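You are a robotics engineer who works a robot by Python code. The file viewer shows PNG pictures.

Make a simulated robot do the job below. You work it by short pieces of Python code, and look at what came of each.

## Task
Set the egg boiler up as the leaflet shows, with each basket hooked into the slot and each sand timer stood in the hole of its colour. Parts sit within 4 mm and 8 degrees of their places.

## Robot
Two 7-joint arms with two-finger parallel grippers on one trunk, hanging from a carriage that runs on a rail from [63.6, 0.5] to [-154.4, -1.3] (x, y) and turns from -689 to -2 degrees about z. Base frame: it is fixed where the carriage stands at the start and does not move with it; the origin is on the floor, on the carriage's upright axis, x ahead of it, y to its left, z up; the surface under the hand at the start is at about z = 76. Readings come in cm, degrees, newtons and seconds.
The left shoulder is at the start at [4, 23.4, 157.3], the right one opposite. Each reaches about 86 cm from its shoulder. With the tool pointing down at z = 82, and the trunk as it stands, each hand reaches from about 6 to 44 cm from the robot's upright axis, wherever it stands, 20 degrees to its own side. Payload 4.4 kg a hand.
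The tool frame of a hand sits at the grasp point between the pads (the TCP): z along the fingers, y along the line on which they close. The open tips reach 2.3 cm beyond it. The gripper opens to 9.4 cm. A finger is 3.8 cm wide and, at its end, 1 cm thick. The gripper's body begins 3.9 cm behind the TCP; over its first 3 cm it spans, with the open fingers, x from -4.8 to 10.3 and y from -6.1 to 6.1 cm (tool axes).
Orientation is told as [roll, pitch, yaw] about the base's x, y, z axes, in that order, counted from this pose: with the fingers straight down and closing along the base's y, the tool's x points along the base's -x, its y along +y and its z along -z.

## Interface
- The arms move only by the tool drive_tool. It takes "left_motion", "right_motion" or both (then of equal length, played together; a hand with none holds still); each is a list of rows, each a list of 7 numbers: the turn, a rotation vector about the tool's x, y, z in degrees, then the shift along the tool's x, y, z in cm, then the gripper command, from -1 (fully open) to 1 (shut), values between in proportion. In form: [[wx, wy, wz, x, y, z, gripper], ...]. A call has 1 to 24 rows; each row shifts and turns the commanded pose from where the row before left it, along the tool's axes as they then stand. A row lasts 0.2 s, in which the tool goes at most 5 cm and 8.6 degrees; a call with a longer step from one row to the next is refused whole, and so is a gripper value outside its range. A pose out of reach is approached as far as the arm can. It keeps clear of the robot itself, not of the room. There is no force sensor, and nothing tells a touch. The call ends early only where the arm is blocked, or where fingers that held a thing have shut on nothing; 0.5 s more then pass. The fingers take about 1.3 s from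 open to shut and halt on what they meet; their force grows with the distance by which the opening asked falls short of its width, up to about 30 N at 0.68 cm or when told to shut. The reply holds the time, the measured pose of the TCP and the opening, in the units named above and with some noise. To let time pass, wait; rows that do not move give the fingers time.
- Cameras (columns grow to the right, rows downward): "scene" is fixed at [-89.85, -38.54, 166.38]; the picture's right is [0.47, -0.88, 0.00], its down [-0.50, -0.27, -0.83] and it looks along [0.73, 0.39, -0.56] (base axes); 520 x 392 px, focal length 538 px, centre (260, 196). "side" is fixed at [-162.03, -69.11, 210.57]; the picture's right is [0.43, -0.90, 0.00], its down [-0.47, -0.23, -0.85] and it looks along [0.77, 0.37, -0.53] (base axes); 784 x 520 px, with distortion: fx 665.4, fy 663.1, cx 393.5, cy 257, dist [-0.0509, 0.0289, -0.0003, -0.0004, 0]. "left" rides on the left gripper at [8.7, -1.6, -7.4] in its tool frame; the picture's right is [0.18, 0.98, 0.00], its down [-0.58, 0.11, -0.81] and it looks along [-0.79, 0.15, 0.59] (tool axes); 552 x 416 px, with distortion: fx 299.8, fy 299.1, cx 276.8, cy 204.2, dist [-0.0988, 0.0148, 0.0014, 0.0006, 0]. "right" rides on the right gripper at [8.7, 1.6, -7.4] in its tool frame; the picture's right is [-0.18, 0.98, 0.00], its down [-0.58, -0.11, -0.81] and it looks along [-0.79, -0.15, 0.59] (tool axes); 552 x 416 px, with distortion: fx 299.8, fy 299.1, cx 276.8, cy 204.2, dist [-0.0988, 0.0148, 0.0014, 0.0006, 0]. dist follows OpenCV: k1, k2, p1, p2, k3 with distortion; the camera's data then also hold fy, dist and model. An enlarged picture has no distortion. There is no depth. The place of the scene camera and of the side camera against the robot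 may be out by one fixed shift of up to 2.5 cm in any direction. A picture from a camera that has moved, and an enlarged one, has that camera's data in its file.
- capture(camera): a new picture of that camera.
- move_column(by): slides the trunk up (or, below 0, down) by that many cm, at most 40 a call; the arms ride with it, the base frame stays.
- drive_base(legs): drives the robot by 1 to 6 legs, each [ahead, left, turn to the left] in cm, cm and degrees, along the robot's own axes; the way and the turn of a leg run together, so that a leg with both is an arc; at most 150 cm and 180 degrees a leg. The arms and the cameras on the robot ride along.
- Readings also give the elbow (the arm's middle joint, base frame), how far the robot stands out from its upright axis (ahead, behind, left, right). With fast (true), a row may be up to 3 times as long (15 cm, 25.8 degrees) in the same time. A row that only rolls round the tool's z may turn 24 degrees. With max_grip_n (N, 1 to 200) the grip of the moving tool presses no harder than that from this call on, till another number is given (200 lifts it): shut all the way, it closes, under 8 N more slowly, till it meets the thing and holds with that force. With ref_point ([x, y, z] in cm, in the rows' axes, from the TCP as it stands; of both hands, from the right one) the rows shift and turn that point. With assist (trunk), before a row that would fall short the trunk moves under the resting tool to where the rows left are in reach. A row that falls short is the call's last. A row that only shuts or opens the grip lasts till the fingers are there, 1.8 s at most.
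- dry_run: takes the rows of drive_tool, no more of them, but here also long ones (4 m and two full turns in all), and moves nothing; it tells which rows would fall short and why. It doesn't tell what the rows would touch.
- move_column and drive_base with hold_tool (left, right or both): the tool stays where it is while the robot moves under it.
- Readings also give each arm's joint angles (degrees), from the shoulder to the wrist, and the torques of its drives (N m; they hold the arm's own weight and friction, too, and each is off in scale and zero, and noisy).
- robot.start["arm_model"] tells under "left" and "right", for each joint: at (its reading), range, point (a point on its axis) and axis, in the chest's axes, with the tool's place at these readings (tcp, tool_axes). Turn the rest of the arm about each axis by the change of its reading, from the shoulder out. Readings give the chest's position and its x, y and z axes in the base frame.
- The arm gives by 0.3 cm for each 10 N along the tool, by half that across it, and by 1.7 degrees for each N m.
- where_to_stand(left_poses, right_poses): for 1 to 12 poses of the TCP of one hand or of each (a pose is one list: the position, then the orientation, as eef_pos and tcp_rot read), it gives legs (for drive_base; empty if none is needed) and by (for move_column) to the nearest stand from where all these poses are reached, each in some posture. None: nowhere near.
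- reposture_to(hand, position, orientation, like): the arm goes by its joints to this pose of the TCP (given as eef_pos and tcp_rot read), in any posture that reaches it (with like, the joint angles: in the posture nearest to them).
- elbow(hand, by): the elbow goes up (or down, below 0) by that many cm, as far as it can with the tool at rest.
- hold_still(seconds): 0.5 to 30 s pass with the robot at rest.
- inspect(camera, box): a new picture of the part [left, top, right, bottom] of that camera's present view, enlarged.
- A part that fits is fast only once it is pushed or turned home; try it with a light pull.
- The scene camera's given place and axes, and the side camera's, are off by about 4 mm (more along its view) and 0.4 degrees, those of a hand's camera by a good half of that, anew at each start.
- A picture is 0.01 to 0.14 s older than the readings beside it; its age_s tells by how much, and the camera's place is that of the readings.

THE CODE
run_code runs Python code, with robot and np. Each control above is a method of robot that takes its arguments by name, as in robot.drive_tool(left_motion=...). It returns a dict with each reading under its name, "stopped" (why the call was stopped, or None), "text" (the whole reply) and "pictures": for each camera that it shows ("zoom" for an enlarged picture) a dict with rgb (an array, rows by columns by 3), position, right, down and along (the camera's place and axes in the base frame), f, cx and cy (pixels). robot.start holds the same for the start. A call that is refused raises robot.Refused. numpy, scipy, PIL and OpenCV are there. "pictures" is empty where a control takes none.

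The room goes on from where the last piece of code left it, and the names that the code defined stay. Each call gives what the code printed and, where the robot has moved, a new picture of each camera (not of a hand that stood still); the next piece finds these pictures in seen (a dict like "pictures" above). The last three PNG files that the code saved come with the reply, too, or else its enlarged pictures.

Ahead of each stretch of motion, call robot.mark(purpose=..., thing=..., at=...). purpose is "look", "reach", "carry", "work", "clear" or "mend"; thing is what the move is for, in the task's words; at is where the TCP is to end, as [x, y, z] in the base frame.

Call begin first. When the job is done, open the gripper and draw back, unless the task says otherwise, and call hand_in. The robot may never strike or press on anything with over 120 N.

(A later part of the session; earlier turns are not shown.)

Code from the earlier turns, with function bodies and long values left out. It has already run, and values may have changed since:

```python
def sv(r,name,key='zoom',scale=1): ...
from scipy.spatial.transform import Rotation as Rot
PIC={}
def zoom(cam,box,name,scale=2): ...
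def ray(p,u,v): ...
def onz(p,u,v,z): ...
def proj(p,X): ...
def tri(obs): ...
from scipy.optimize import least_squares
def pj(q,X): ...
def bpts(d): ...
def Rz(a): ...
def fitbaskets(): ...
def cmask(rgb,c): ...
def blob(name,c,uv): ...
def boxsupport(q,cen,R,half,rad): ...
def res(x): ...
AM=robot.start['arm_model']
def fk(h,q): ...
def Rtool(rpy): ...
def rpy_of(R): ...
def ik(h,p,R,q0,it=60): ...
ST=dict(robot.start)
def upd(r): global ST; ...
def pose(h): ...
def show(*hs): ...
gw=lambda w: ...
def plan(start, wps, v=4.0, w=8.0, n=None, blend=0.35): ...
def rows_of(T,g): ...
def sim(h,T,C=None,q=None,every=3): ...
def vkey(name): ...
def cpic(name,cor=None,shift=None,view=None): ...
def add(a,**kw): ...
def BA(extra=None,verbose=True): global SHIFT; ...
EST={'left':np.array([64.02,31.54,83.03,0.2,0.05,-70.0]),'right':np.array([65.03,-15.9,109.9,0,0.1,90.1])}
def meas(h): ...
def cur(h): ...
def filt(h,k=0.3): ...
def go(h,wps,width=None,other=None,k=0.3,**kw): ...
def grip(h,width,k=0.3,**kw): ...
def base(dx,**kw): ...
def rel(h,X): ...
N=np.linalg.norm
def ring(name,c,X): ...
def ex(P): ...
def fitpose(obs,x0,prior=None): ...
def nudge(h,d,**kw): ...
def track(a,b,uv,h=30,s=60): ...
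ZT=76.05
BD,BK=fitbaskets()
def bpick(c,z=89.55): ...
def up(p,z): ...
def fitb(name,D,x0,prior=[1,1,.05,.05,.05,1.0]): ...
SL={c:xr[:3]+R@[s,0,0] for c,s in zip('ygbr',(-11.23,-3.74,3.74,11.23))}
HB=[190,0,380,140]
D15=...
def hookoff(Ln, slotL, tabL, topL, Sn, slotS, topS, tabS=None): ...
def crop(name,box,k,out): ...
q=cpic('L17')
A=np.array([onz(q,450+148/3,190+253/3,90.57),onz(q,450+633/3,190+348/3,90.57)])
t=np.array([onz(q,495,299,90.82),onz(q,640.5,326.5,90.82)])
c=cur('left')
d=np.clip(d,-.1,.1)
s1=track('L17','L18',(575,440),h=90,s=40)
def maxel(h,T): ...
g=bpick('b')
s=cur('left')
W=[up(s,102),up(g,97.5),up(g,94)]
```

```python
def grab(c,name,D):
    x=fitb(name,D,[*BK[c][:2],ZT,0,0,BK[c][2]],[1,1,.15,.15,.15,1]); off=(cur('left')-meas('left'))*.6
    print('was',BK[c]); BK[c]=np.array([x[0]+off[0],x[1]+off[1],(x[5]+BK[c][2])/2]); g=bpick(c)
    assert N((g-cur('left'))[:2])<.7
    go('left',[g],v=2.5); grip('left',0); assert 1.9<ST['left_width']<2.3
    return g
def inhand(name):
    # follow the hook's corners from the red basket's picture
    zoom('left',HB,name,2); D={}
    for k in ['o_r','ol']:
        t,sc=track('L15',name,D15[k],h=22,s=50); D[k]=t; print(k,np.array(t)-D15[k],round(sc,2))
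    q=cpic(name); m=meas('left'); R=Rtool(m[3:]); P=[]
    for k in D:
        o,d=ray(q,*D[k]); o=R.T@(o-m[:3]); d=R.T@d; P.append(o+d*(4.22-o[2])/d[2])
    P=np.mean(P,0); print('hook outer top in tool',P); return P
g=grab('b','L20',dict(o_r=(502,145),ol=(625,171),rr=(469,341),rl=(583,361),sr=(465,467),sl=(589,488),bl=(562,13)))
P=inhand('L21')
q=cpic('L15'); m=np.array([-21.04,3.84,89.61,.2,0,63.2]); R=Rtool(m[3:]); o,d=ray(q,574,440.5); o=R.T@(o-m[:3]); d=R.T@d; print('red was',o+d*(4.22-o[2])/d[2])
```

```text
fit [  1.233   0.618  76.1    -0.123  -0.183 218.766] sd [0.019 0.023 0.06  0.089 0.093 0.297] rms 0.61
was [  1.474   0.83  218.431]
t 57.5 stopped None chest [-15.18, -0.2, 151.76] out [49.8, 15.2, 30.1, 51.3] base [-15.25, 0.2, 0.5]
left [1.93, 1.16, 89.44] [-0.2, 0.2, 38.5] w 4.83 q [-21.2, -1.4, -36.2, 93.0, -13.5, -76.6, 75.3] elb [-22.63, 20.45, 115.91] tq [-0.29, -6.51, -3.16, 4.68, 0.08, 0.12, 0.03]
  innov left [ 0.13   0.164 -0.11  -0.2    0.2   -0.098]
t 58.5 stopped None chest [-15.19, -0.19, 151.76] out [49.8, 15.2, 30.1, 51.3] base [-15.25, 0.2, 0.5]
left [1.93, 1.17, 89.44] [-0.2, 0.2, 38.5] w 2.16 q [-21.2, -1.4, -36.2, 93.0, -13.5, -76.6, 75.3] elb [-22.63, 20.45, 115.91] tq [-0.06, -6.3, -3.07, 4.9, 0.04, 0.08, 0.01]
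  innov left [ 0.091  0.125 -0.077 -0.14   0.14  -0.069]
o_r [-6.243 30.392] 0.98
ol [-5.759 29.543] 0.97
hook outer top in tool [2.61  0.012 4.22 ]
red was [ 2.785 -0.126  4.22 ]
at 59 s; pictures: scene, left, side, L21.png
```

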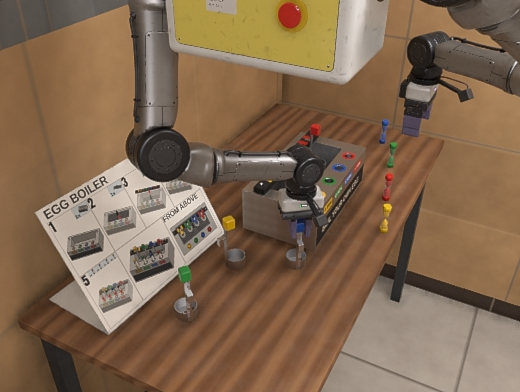

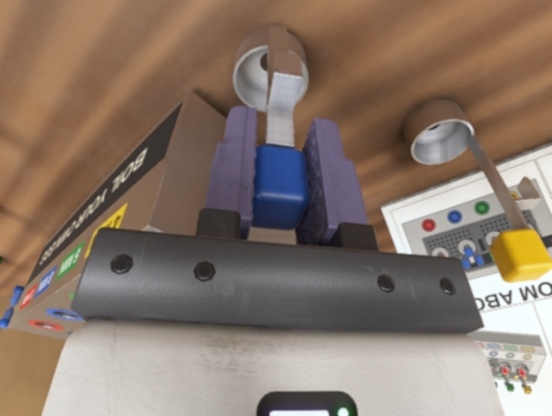

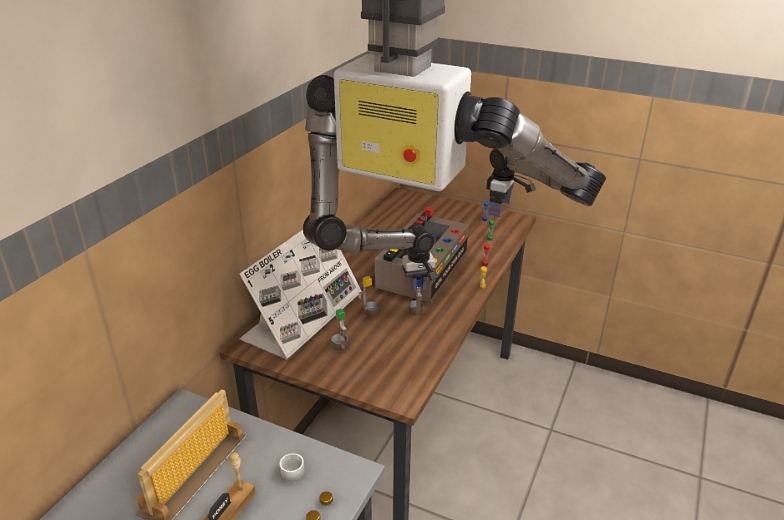

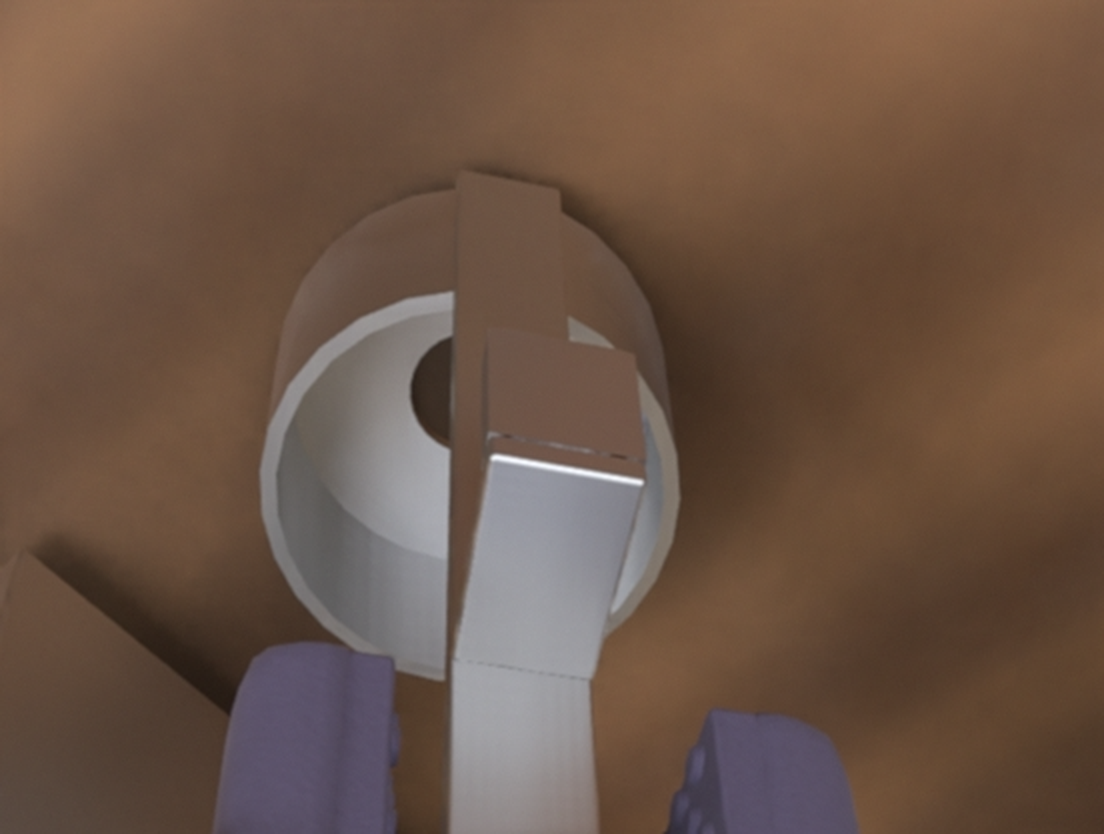

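```python
def mount(name,m):
    p=PIC[name]; R=Rtool(m[3:]); A=np.stack([p['right'],p['down'],p['along']],1); return R.T@(p['position']-m[:3]),R.T@A
ms={'L0':[33.39,38.2,113.83,0,-.1,0],'L2':[64.01,31.3,89.94,-.2,.1,-69.6],'L7':[-3.87,-6.65,86.11,.1,0,176.5],'L10':[31.01,15.95,95.12,.1,-.2,.4],'L15':[-21.04,3.84,89.61,.2,0,63.2],'L16':[38.73,13.84,98.02,.2,.1,-89.3],'L17':[38.82,13.6,96.71,.3,.1,-89.4],'L19':[38.88,13.51,95.01,.1,.2,-89.4],'L21':meas('left')}
MM=[mount(k,np.array(v,float)) for k,v in ms.items()]
for k,(t,A) in zip(ms,MM): print(k,t,np.degrees(Rot.from_matrix(A@MM[0][1].T).as_rotvec()))
MT={'L':(np.mean([a for a,b in MM],0),Rot.from_matrix([b for a,b in MM]).mean().as_matrix())}
def campose(name):
    p=PIC[name]; t,B=MT[name[0]]; A=np.stack([p['right'],p['down'],p['along']],1); R=A@B.T; return np.r_[p['position']-R@t,rpy_of(R)]
for k in ['L16','L17','L18','L19','L20','L21']: print(k,campose(k))
def intool(name,uv,z):
    m=campose(name); R=Rtool(m[3:]); q=cpic(name,view={}); o,d=ray(q,*uv); o=R.T@(o-m[:3]); d=R.T@d; return o+d*(z-o[2])/d[2]
print(intool('L15',(574,440.5),4.22),intool('L21',(568,470.5),4.1))
```

```text
L0 [ 8.687 -1.81  -7.565] [-0.  0. -0.]
L2 [ 8.567 -1.625 -7.519] [-0.088 -0.069  0.084]
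L7 [ 8.637 -1.608 -7.283] [-0.067 -0.211  0.107]
L10 [ 8.775 -1.426 -7.363] [-0.115 -0.157  0.149]
L15 [ 8.772 -1.728 -7.346] [-0.257  0.017  0.059]
L16 [ 8.653 -1.538 -7.49 ] [-0.198 -0.085  0.26 ]
L17 [ 8.682 -1.751 -7.394] [-0.044 -0.079  0.077]
L19 [ 8.714 -1.666 -7.433] [-0.087 -0.125 -0.06 ]
L21 [ 8.853 -1.565 -7.384] [-0.052  0.017  0.069]
L16 [ 38.813  13.783  98.095   0.297   0.093 -89.477]
L17 [ 38.699  13.577  96.682   0.243   0.097 -89.394]
L18 [ 38.772  13.524  95.843   0.184   0.082 -89.386]
L19 [ 38.868  13.518  95.03    0.086   0.152 -89.258]
L20 [ 2.021  1.267 94.194 -0.125  0.28  38.539]
L21 [ 1.762  1.121 89.39  -0.249  0.294 38.514]
[ 2.655 -0.055  4.22 ] [ 2.482 -0.066  4.1  ]
at 59 s; pictures: none, as the robot has not moved
```

```python
MT['L']=(np.array([8.7,-1.6,-7.4]),MT['L'][1])
def fcam(h,name,k=.25):
    m=campose(name); m[5]+=360*round((EST[h][5]-m[5])/360); EST[h]=EST[h]+k*(m-EST[h])
fcam('left','L21')
def sbox(X,h=25):
    u,v=proj({**robot.start['pictures']['scene'],**{k:cpic('S1')[k] for k in ('position','right','down','along')}},X)[0]; return [u-h,v-h,u+h,v+h]
e=np.array([SL['b'][0]+.1,SL['b'][1]+.15-2.53,94.85,0,0,-89.5]); s=cur('left')
W=[up(s,107),up(e,107)-[0,1.0,0,0,0,0],up(e,100)-[0,.4,0,0,0,0],up(e,97.2)-[0,.15,0,0,0,0]]
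assert maxel('left',plan(s,W))<40
robot.mark(purpose='carry',thing='blue basket',at=[float(a) for a in e[:3]])
r=go('left',W)
zoom('left',HB,'L22',2); fcam('left','L22'); SB=sbox(SL['b']+[0,0,1.5],14); zoom('scene',SB,'S22',2)
```

```text
elbow min [-24.6  20.  114.3] max [  7.4  35.3 121.4] q [ -25.   -2.  -52.   79.  -17. -111.  -48.] [ 28.  22. -36. 123.  36. -77.  76.]
t 63.7 stopped None chest [-15.22, -0.21, 151.85] out [52.2, 9.4, 41.7, 51.3] base [-15.24, 0.2, 0.5]
left [31.42, 13.33, 97.09] [0.0, 0.3, -89.5] w 2.16 q [26.7, 19.0, -52.4, 77.9, 32.4, -82.5, -47.8] elb [6.51, 33.11, 120.4] tq [14.15, 0.88, 5.97, 4.47, -0.02, -0.01, 0.08]
  innov left [ 0.063 -0.359 -0.11   0.     0.3    0.   ]
at 64 s; pictures: scene, left, side, L22.png, S22.png
```

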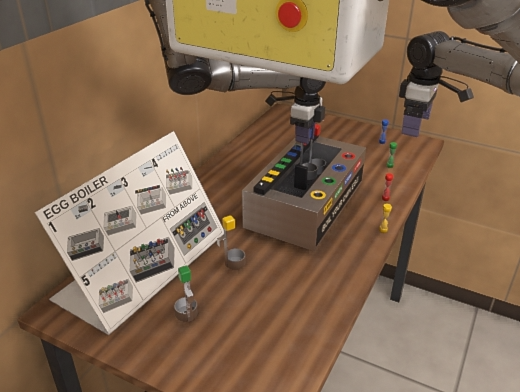

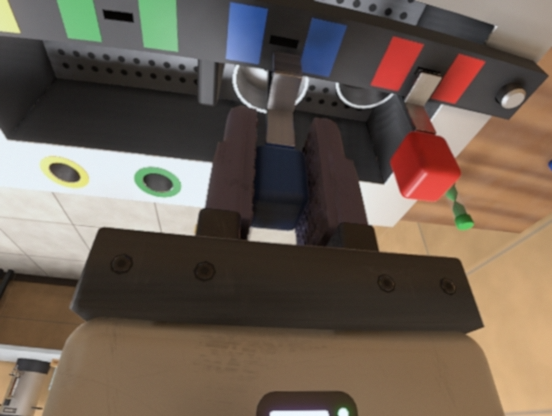

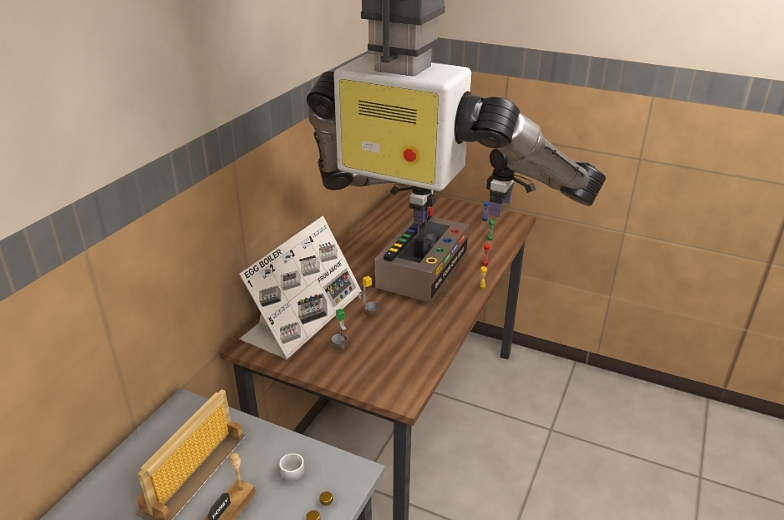

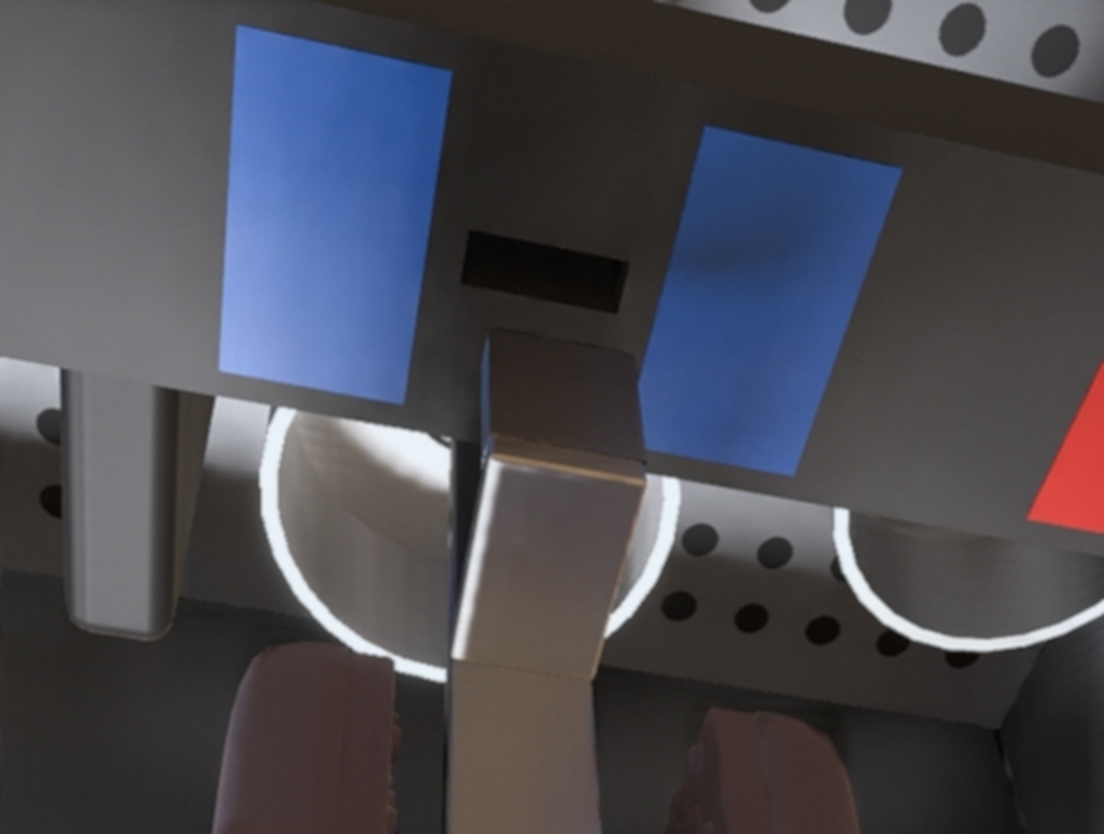

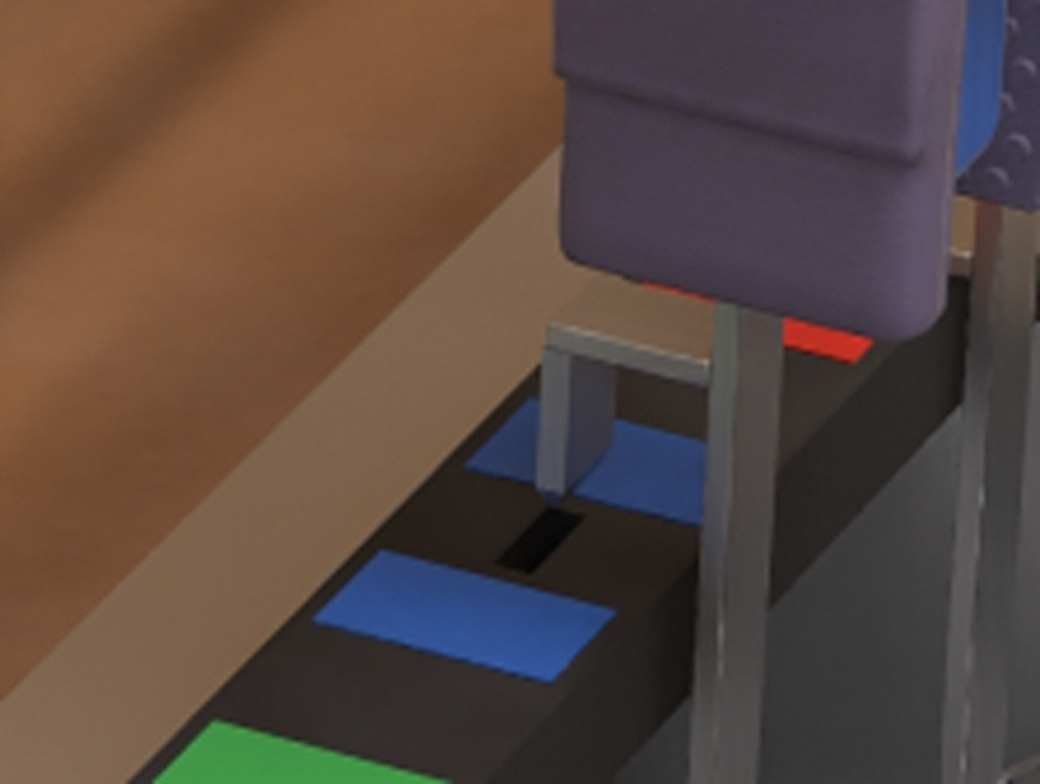

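```python
hookoff('L22',[(469,229),(630,262),(618,314),(460,283)],[(489,327),(634,355)],[(491,457),(645,484)],'S22',[(496,564),(551,505),(585,514),(530,573)],[(547,323),(597,275)],(535,487))
```

```text
slot L [31.205 16.115 90.57 ] size 1.3464108712035396 0.42532142716961024 slot S [31.335 16.231 90.57 ]
top [(array([-0.438, -0.147,  2.719]), [0.0, 0.0]), (array([ 0.728, -0.15 ,  2.706]), [0.01, 0.01])]
tab corner [-0.453 -0.114  0.853]
tab outer [-0.448 -0.128  0.833  0.744 -0.123  0.833] mid [ 0.148 -0.126  0.833]
yaw tab 0.20650637833659782 0.48982026232081827 slot 0.16017077080094588
at 64 s; pictures: none, as the robot has not moved
```

```python
def moved(a,b,pts):
    qa=cpic(a); X=np.array([onz(qa,*uv,90.57) for uv in pts]); tr=[track(a,b,uv,h=22,s=90) for uv in pts]; U=np.array([t[0] for t in tr])
    s=least_squares(lambda d:(pj(qa,X-d)-U).ravel(),np.zeros(3),loss='soft_l1'); print('moved',s.x,'rms',np.std(s.fun).round(2),[round(float(t[1]),2) for t in tr]); return s.x,np.std(s.fun)
def insert(a,off,pts,tag,top,SB):
    # off: tab's outer face against the slot's middle, in picture a
    off=np.array(off)-[0,.15,0]; c=cur('left')
    go('left',[c+[-off[0],-off[1],.28-off[2],0,0,0]],v=.8)
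    zoom('left',HB,'L%da'%tag,2); d,rms=moved(a,'L%da'%tag,pts); o=off+d; print('left over',o)
    if rms>2 or np.abs(o[:2]).max()>.13:
        zoom('scene',SB,'S%da'%tag,2); return False
    c=cur('left'); go('left',[c+[-.8*o[0],-.8*o[1],-.1,0,0,0],c+[-.8*o[0],-.8*o[1],-.8,0,0,0]],v=.35)
    zoom('left',HB,'L%db'%tag,2); s1=track('L%da'%tag,'L%db'%tag,top,h=90,s=40); d2,rms=moved('L%da'%tag,'L%db'%tag,[track(a,'L%da'%tag,uv,h=22,s=90)[0] for uv in pts]); print(s1,o+d2)
    ok=N(np.array(s1[0])-top)<3 and d2[2]<-.55
    if ok: nudge('left',[0,0,-(o[2]+d2[2]+1.58)],v=.6)
    zoom('left',HB,'L%dc'%tag,2); zoom('scene',SB,'S%dc'%tag,2); return ok
insert('L22',[.147,-.13,.835],[(452,71),(705,126),(903,170),(219,372),(404,405),(794,477)],23,(568,470),SB)
```

```text
t 64.4 stopped None chest [-15.23, -0.2, 151.85] out [52.1, 9.4, 41.9, 51.3] base [-15.25, 0.2, 0.5]
left [31.25, 13.81, 96.75] [0.0, 0.3, -89.4] w 2.16 q [26.3, 19.2, -52.4, 77.4, 32.3, -81.7, -48.1] elb [6.55, 33.53, 120.45] tq [13.55, 0.56, 5.88, 4.38, -0.07, 0.07, 0.02]
  innov left [ 0.009  0.015  0.151 -0.046  0.148  0.106]
moved [-0.163  0.308 -0.45 ] rms 0.45 [0.99, 0.99, 0.99, 1.0, 0.89, 0.97]
left over [-0.016  0.028  0.385]
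t 65.4 stopped None chest [-15.22, -0.2, 151.85] out [51.9, 9.4, 41.6, 51.3] base [-15.24, 0.2, 0.5]
left [31.09, 13.77, 95.86] [0.1, 0.3, -89.5] w 2.16 q [26.1, 18.9, -52.6, 76.2, 32.0, -80.5, -48.3] elb [6.12, 32.88, 120.29] tq [12.84, 0.35, 5.07, 4.23, 0.08, 0.04, 0.09]
  innov left [-0.167 -0.008  0.016  0.068  0.104 -0.026]
moved [-0.069 -0.017 -0.809] rms 0.82 [0.99, 0.99, 0.99, 0.99, 0.96, 0.81]
((np.float64(567.7745348960161), np.float64(470.11733028292656)), np.float32(0.8609628)) [-0.085  0.011 -0.424]
t 66.5 stopped None chest [-15.22, -0.18, 151.86] out [52.0, 9.4, 41.2, 51.3] base [-15.25, 0.2, 0.5]
left [31.13, 13.89, 94.75] [-0.1, 0.3, -89.5] w 2.16 q [26.0, 18.2, -52.8, 73.8, 31.8, -78.9, -49.1] elb [6.34, 32.73, 119.9] tq [12.94, 0.34, 4.53, 3.47, -0.08, 0.21, 0.0]
  innov left [-0.077  0.115  0.057 -0.153  0.073 -0.018]
at 66 s; pictures: scene, left, side, L23b.png, L23c.png, S23c.png
```

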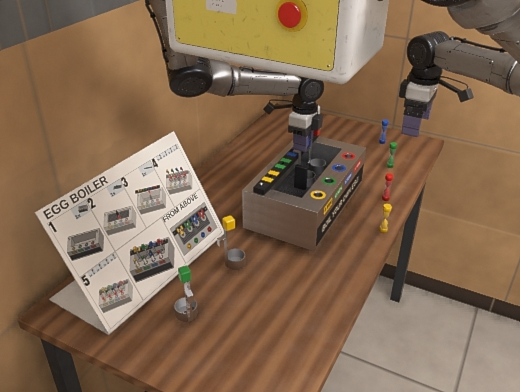

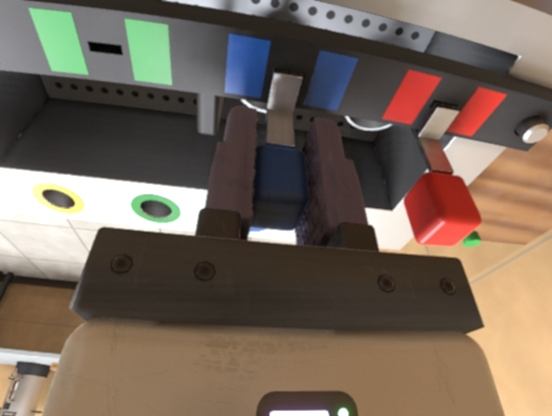

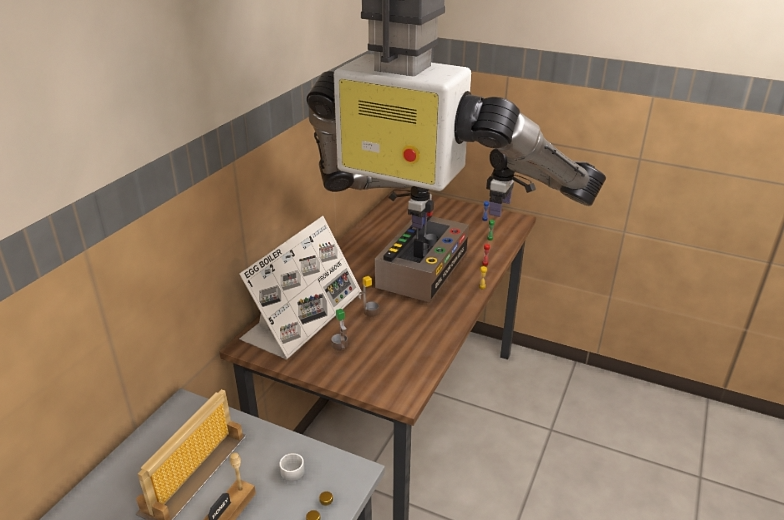

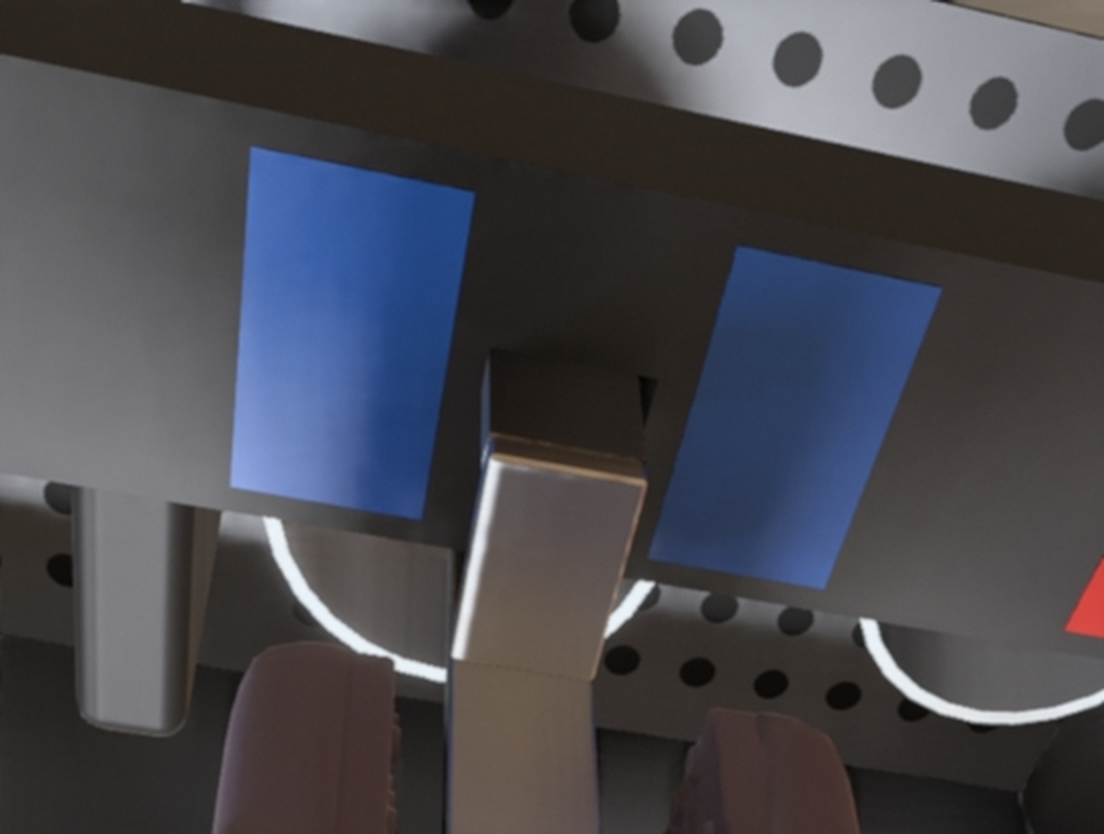

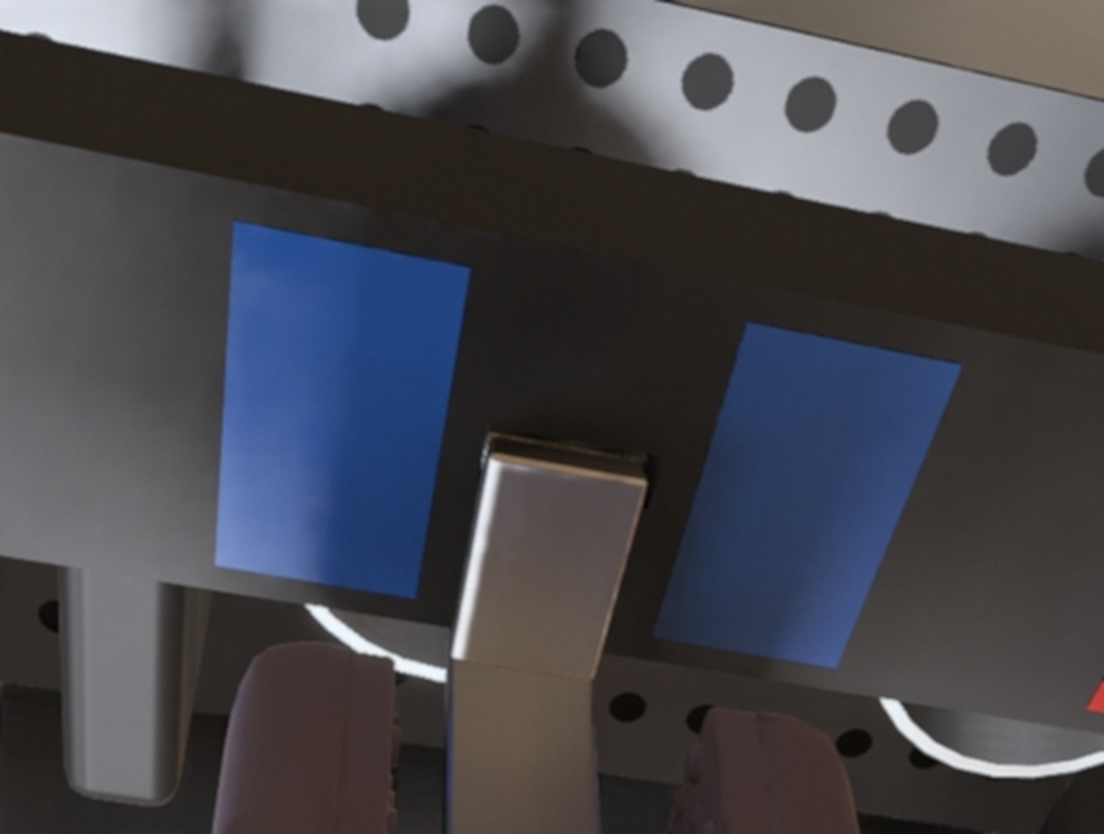

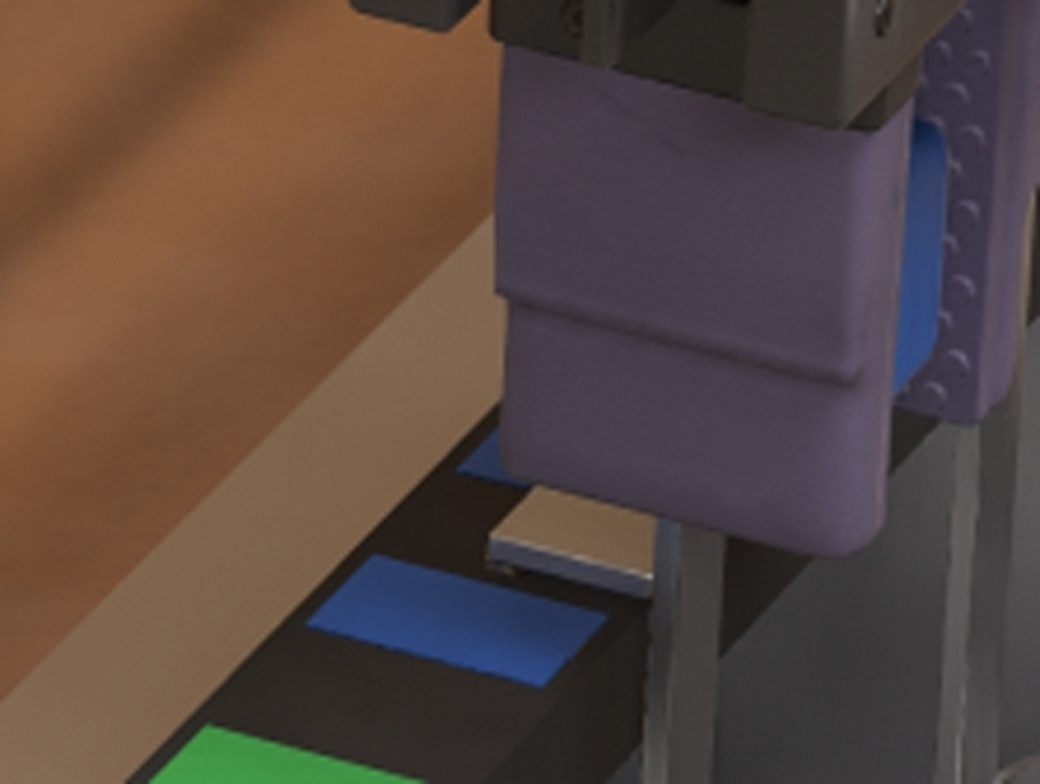

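```python
def chain(q,s,order):
    C=np.array(ST['chest position'])
    for c in order:
        g=bpick(c); e=np.array([SL[c][0],SL[c][1]-2.42,94.85,0,0,-89.5])
        W1=[up(s,102),up(g,95.5),g]
        W2=[up(g,99),[-12,9,106.5,0,0,g[5]-25],up(e,107),e] if c=='g' else [up(g,107),up(e,107),e]
        for s0,W in ((s,W1),(g,W2)):
            E=[];Q=[]
            for t in plan(s0,W): q,er,el=ik('left',t[:3]-C,Rtool(t[3:]),q); E.append(el+C);Q.append(q)
            E=np.array(E);Q=np.array(Q); print(c,'elbow ymax',E[E[:,1].argmax()].round(1),'q1 min',Q[:,0].min().round(),'q2 min',Q[:,1].min().round(),'q4max',Q[:,3].max().round(),'q6',Q[:,5].min().round())
        s=e
AM['left']['range'][0][0]=-60
q0=np.array(ST['left_joint angles']); chain(q0,cur('left'),'gy')
C=np.array(ST['chest position']); s=cur('left')
for dq in (10,20):
    q=q0.copy()
    for i in range(dq*2): q[2]+=1; q,er,el=ik('left',s[:3]-C,Rtool(s[3:]),q)
    print(q.round(),el+C); chain(q,s,'gy')
```

```text
g elbow ymax [-10.5  37.3 117. ] q1 min -58.0 q2 min 14.0 q4max 123.0 q6 -94.0
g elbow ymax [  1.8  40.5 121.1] q1 min -58.0 q2 min 19.0 q4max 136.0 q6 -105.0
y elbow ymax [-18.3  43.4 120.9] q1 min -21.0 q2 min 26.0 q4max 119.0 q6 -89.0
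y elbow ymax [-20.9  44.9 122.7] q1 min -22.0 q2 min 30.0 q4max 138.0 q6 -100.0
[ 22.  15. -44.  74.  26. -81. -54.] [  4.499  31.    118.621]
g elbow ymax [-39.9  35.4 130.9] q1 min -58.0 q2 min 5.0 q4max 123.0 q6 -97.0
g elbow ymax [  1.8  40.5 121.1] q1 min -58.0 q2 min 19.0 q4max 136.0 q6 -105.0
y elbow ymax [-18.3  43.4 120.9] q1 min -21.0 q2 min 26.0 q4max 119.0 q6 -89.0
y elbow ymax [-20.9  44.9 122.7] q1 min -22.0 q2 min 30.0 q4max 138.0 q6 -100.0
[ 18.  11. -36.  74.  20. -84. -59.] [  2.949  28.86  117.513]
g elbow ymax [-39.9  35.4 130.9] q1 min -58.0 q2 min -4.0 q4max 123.0 q6 -99.0
g elbow ymax [  1.8  40.5 121.1] q1 min -58.0 q2 min 19.0 q4max 136.0 q6 -105.0
y elbow ymax [-18.3  43.4 120.9] q1 min -21.0 q2 min 26.0 q4max 119.0 q6 -89.0
y elbow ymax [-20.9  44.9 122.7] q1 min -22.0 q2 min 30.0 q4max 138.0 q6 -100.0
at 66 s; pictures: none, as the robot has not moved
```

```python
def run(q,C,s,W,lab):
    E=[];Q=[]
    for t in plan(s,W): q,er,el=ik('left',t[:3]-C,Rtool(t[3:]),q); E.append(el+C);Q.append(q)
    E=np.array(E);Q=np.array(Q); print(lab,'elbow ymax',E[E[:,1].argmax()].round(1),'zmin',E[:,2].min().round(1),'q1 min',Q[:,0].min().round(),'q2 min',Q[:,1].min().round(),'q4',Q[:,3].min().round(),Q[:,3].max().round(),'q6',Q[:,5].min().round()); return q
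for back in (10,14):
    q=q0.copy(); s=cur('left'); g=bpick('g'); C2=C-[back,0,0]
    q=run(q,C,s,[up(s,102),up(g,95.5)+[back,0,0,0,0,0]],'to g')
    q=run(q,C2,up(g,95.5),[g],'down'); e=np.array([SL['g'][0],SL['g'][1]-2.42,94.85,0,0,-89.5])
    q=run(q,C2,g,[up(g,100),[-15,10,107,0,0,g[5]-25],up(e,107),e],'carry g'); g=bpick('y')
    q=run(q,C2,e,[up(e,102),up(g,96.5),g],'to y'); e=np.array([SL['y'][0],SL['y'][1]-2.42,94.85,0,0,-89.5])
    q=run(q,C2,g,[up(g,107),up(e,107),e],'carry y')
```

```text
to g elbow ymax [ -5.2  36.5 117.2] zmin 116.6 q1 min -55.0 q2 min 7.0 q4 74.0 121.0 q6 -94.0
down elbow ymax [-50.2  26.8 128.2] zmin 125.6 q1 min -55.0 q2 min 6.0 q4 107.0 119.0 q6 -65.0
carry g elbow ymax [ -5.4  34.2 119.6] zmin 115.2 q1 min -57.0 q2 min 6.0 q4 68.0 135.0 q6 -110.0
to y elbow ymax [-27.9  36.9 117.5] zmin 116.8 q1 min -19.0 q2 min 15.0 q4 68.0 114.0 q6 -93.0
carry y elbow ymax [-20.1  37.8 117.2] zmin 117.2 q1 min -20.0 q2 min 20.0 q4 84.0 130.0 q6 -106.0
to g elbow ymax [ -2.   36.3 117.8] zmin 116.4 q1 min -50.0 q2 min 6.0 q4 74.0 120.0 q6 -94.0
down elbow ymax [-51.9  26.2 125.6] zmin 123.5 q1 min -50.0 q2 min 5.0 q4 107.0 119.0 q6 -70.0
carry g elbow ymax [ -8.6  33.2 119.7] zmin 114.9 q1 min -51.0 q2 min 5.0 q4 57.0 134.0 q6 -110.0
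to y elbow ymax [-28.4  36.4 116.8] zmin 116.4 q1 min -13.0 q2 min 11.0 q4 57.0 110.0 q6 -92.0
carry y elbow ymax [-23.7  37.3 117. ] zmin 116.4 q1 min -13.0 q2 min 18.0 q4 76.0 126.0 q6 -106.0
at 66 s; pictures: none, as the robot has not moved
```

```python
BK['g'][:2]+=[-.15,-.15]; g=bpick('g'); s=cur('left')
robot.mark(purpose='clear',thing='blue basket',at=[float(a) for a in s[:3]])
r=grip('left',4.8)
robot.mark(purpose='reach',thing='green basket',at=[float(a) for a in g[:3]])
r=go('left',[up(cur('left'),102),up(g,95.0)+[12,.1,0,0,0,0]])
r=base(-12)
zoom('left',HB,'L24',2); zoom('scene',[245,110,345,200],'S24',2)
```

```text
t 67.4 stopped None chest [-15.23, -0.21, 151.85] out [52.0, 9.4, 41.1, 51.3] base [-15.24, 0.2, 0.5]
left [31.24, 13.71, 94.68] [-0.2, 0.3, -89.5] w 4.85 q [26.0, 18.1, -52.9, 73.4, 31.8, -78.6, -49.2] elb [6.34, 32.73, 119.9] tq [13.23, 1.13, 5.67, 4.12, -0.02, 0.04, 0.06]
  innov left [ 0.056 -0.1   -0.03  -0.207  0.051 -0.013]
t 72.1 stopped None chest [-15.22, -0.21, 151.86] out [49.8, 31.6, 33.1, 51.3] base [-15.24, 0.2, 0.5]
left [-12.85, 15.13, 94.8] [-0.3, 0.3, 53.6] w 4.85 q [-52.4, 6.7, -19.4, 118.0, -12.1, -66.5, 75.1] elb [-39.1, 26.41, 126.72] tq [-7.48, 0.13, -3.07, 4.44, 0.01, 0.02, -0.01]
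  innov left [-0.193  0.071 -0.2   -0.3    0.3   -0.184]
t 73.6 stopped None chest [-27.08, -0.23, 151.81] out [49.8, 31.6, 33.2, 51.3] base [-27.08, -0.26, 0.4]
left [-24.67, 14.98, 94.82] [-0.3, 0.2, 53.4] w 4.85 q [-52.4, 6.7, -19.4, 118.0, -12.0, -66.6, 75.0] elb [-51.07, 26.47, 126.88] tq [-8.17, -0.54, -2.79, 4.37, -0.02, 0.15, 0.06]
right [16.65, -16.09, 109.77] [0.0, 0.3, 90.3] w 9.39 q [44.0, 37.3, -72.5, 104.5, 52.5, -87.0, -27.4] elb [0.03, -43.65, 129.92] tq [17.03, 3.63, 6.89, 3.66, 0.0, 0.1, -0.07]
  innov left [-0.095 -0.08  -0.07  -0.21   0.11  -0.329]
  innov right [-0.122  0.062 -0.13   0.     0.16   0.08 ]
at 74 s; pictures: scene, right, left, side, L24.png, S24.png
```

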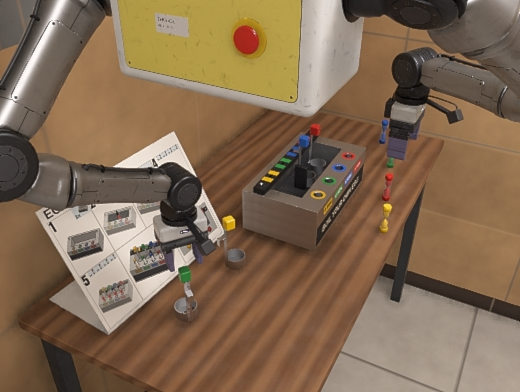

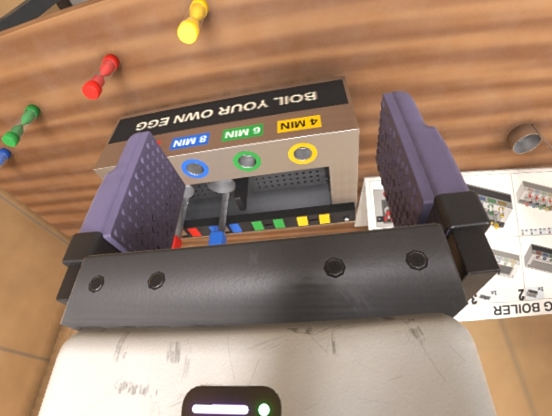

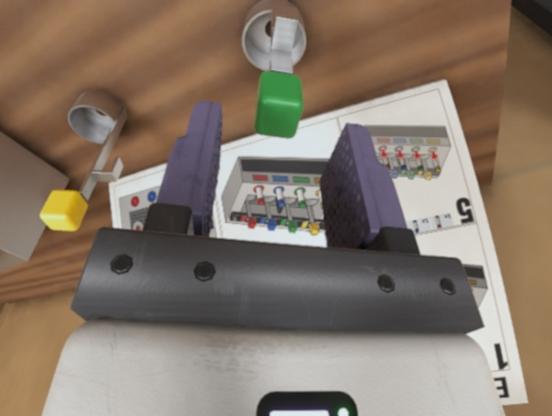

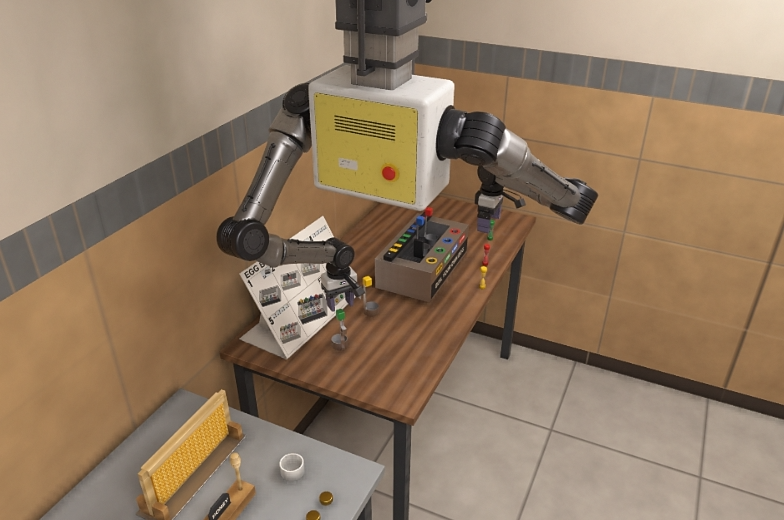

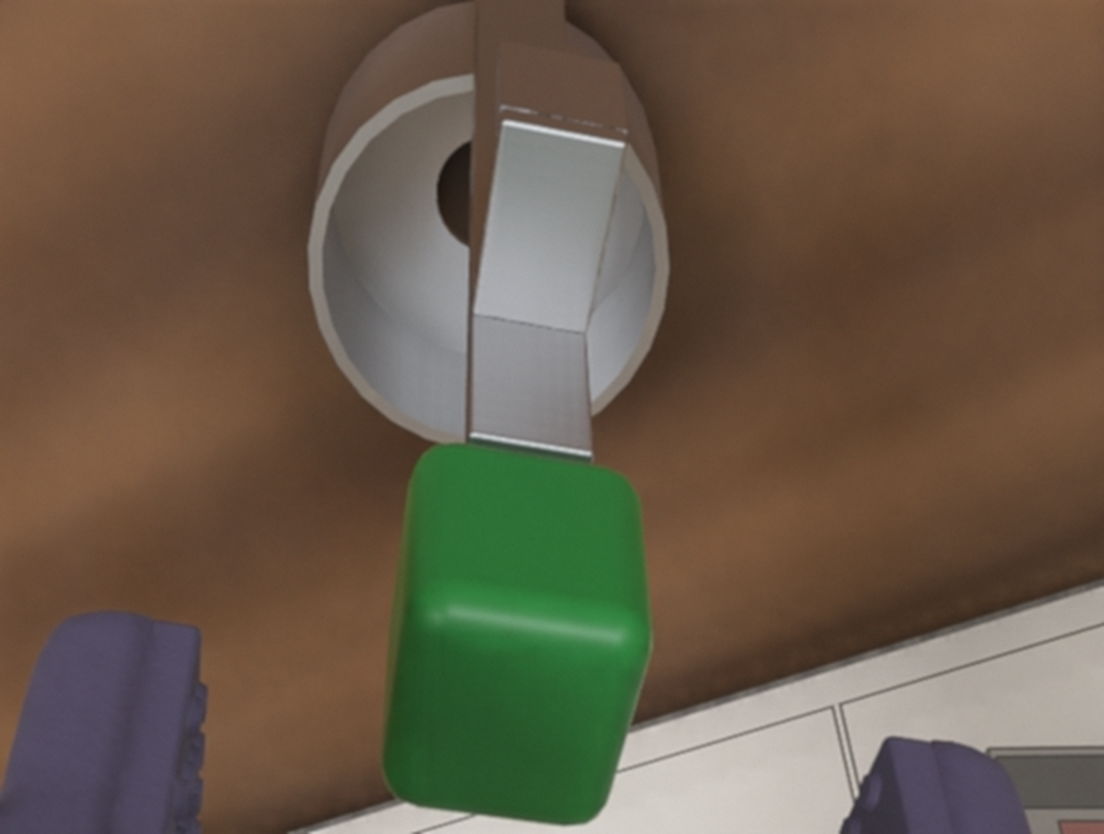

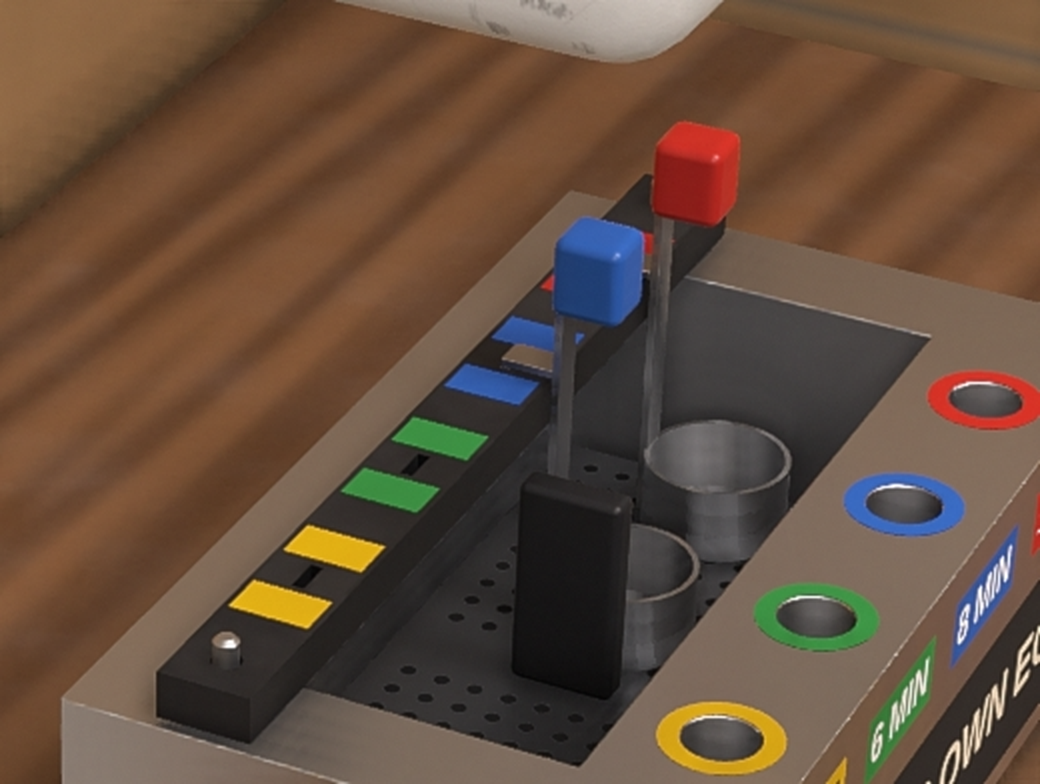

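```python
q=cpic('S24'); SL['g']=onz(q,415,465,90.58); SL['y']=onz(q,308,577,90.58); print(SL)
zoom('right',[0,0,552,260],'R24',3)
def grab(c,name,D):
    fcam('left',name)
    x=fitb(name,D,[*BK[c][:2],ZT,0,0,BK[c][2]],[1,1,.15,.15,.15,1]); off=cur('left')-campose(name)
    print('was',BK[c],off); BK[c]=np.array([x[0]+off[0],x[1]+off[1],(x[5]+BK[c][2])/2]); g=bpick(c)
    assert N((g-cur('left'))[:2])<.7
    go('left',[g],v=2.5); grip('left',0); assert 1.9<ST['left_width']<2.3
    return g
def inhand(name):
    zoom('left',HB,name,2); fcam('left',name); D={}
    for k in ['o_r','ol']:
        t,sc=track('L15',name,D15[k],h=22,s=60); D[k]=t; print(k,t,round(sc,2)); assert sc>.85
    P=intool(name,np.mean(list(D.values()),0),EST['left'][2]-85.42); print('hook',P); return P,D
g=grab('g','L24',dict(o_r=(504,122),ol=(624,146),rr=(474,314),rl=(585,333),sr=(471,435),sl=(591,455)))
P,Dg=inhand('L25')
e=np.array([SL['g'][0]-P[1],SL['g'][1]+.15-P[0],94.85,0,0,-89.5]); s=cur('left')
W=[up(s,100),[-15,10,107,0,0,s[5]-25],up(e,107)-[.3,1.0,0,0,0,0],up(e,100)-[.2,.4,0,0,0,0],up(e,97.3)-[.05,.12,0,0,0,0]]
assert maxel('left',plan(s,W))<39
robot.mark(purpose='carry',thing='green basket',at=[float(a) for a in e[:3]])
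r=go('left',W)
zoom('left',HB,'L26',2); fcam('left','L26'); SB=sbox(SL['g']+[0,0,1.5],14); zoom('scene',SB,'S26',2)
```

```text
{'y': array([16.203, 16.119, 90.58 ]), 'g': array([23.681, 16.197, 90.58 ]), 'b': array([31.257, 16.219, 90.588]), 'r': array([38.747, 16.286, 90.588])}
fit [-25.135  14.202  76.162  -0.028  -0.123 233.961] sd [0.027 0.034 0.064 0.139 0.141 0.319] rms 0.68
was [-25.094  14.362 233.784] [-0.062  0.08  -0.085 -0.007 -0.1    0.319]
t 74.9 stopped None chest [-27.12, -0.23, 151.81] out [49.8, 29.9, 32.2, 51.3] base [-27.14, -0.53, 0.3]
left [-24.8, 14.95, 89.59] [-0.3, 0.3, 53.8] w 4.85 q [-48.4, 5.4, -18.4, 107.0, -11.6, -59.7, 75.8] elb [-48.94, 25.53, 124.66] tq [-7.62, -1.15, -2.98, 3.8, -0.07, 0.19, 0.02]
  innov left [-0.039  0.071  0.04  -0.3    0.3   -0.073]
t 75.8 stopped None chest [-27.12, -0.24, 151.81] out [49.8, 29.9, 32.2, 51.3] base [-27.14, -0.53, 0.3]
left [-24.82, 14.94, 89.58] [-0.3, 0.3, 53.8] w 2.15 q [-48.4, 5.4, -18.4, 107.0, -11.6, -59.7, 75.8] elb [-48.94, 25.53, 124.66] tq [-7.25, -0.82, -2.86, 4.05, -0.03, 0.08, 0.04]
  innov left [-0.047  0.04   0.018 -0.21   0.21  -0.051]
o_r (np.float64(490.9523661956191), np.float64(443.98663081787527)) 0.99
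ol (np.float64(643.6426538228989), np.float64(470.255099684)) 0.97
hook [ 2.543 -0.048  4.186]
elbow min [-52.1  25.4 114.9] max [ -3.   33.  128.1] q [ -55.    5.  -47.   69.  -15. -110.  -55.] [ 30.  18. -18. 135.  33. -60.  76.]
t 81.1 stopped None chest [-27.12, -0.23, 151.77] out [56.1, 9.4, 38.8, 51.3] base [-27.14, -0.52, 0.3]
left [23.59, 13.2, 97.17] [0.1, 0.2, -89.7] w 2.12 q [29.4, 14.2, -47.4, 68.7, 30.5, -81.8, -54.3] elb [-3.26, 30.21, 120.79] tq [14.52, 0.52, 5.75, 4.63, -0.07, 0.01, 0.03]
  innov left [-0.089 -0.484 -0.13   0.1    0.2   -0.2  ]
at 81 s; pictures: scene, left, side, L25.png, L26.png, S26.png
```

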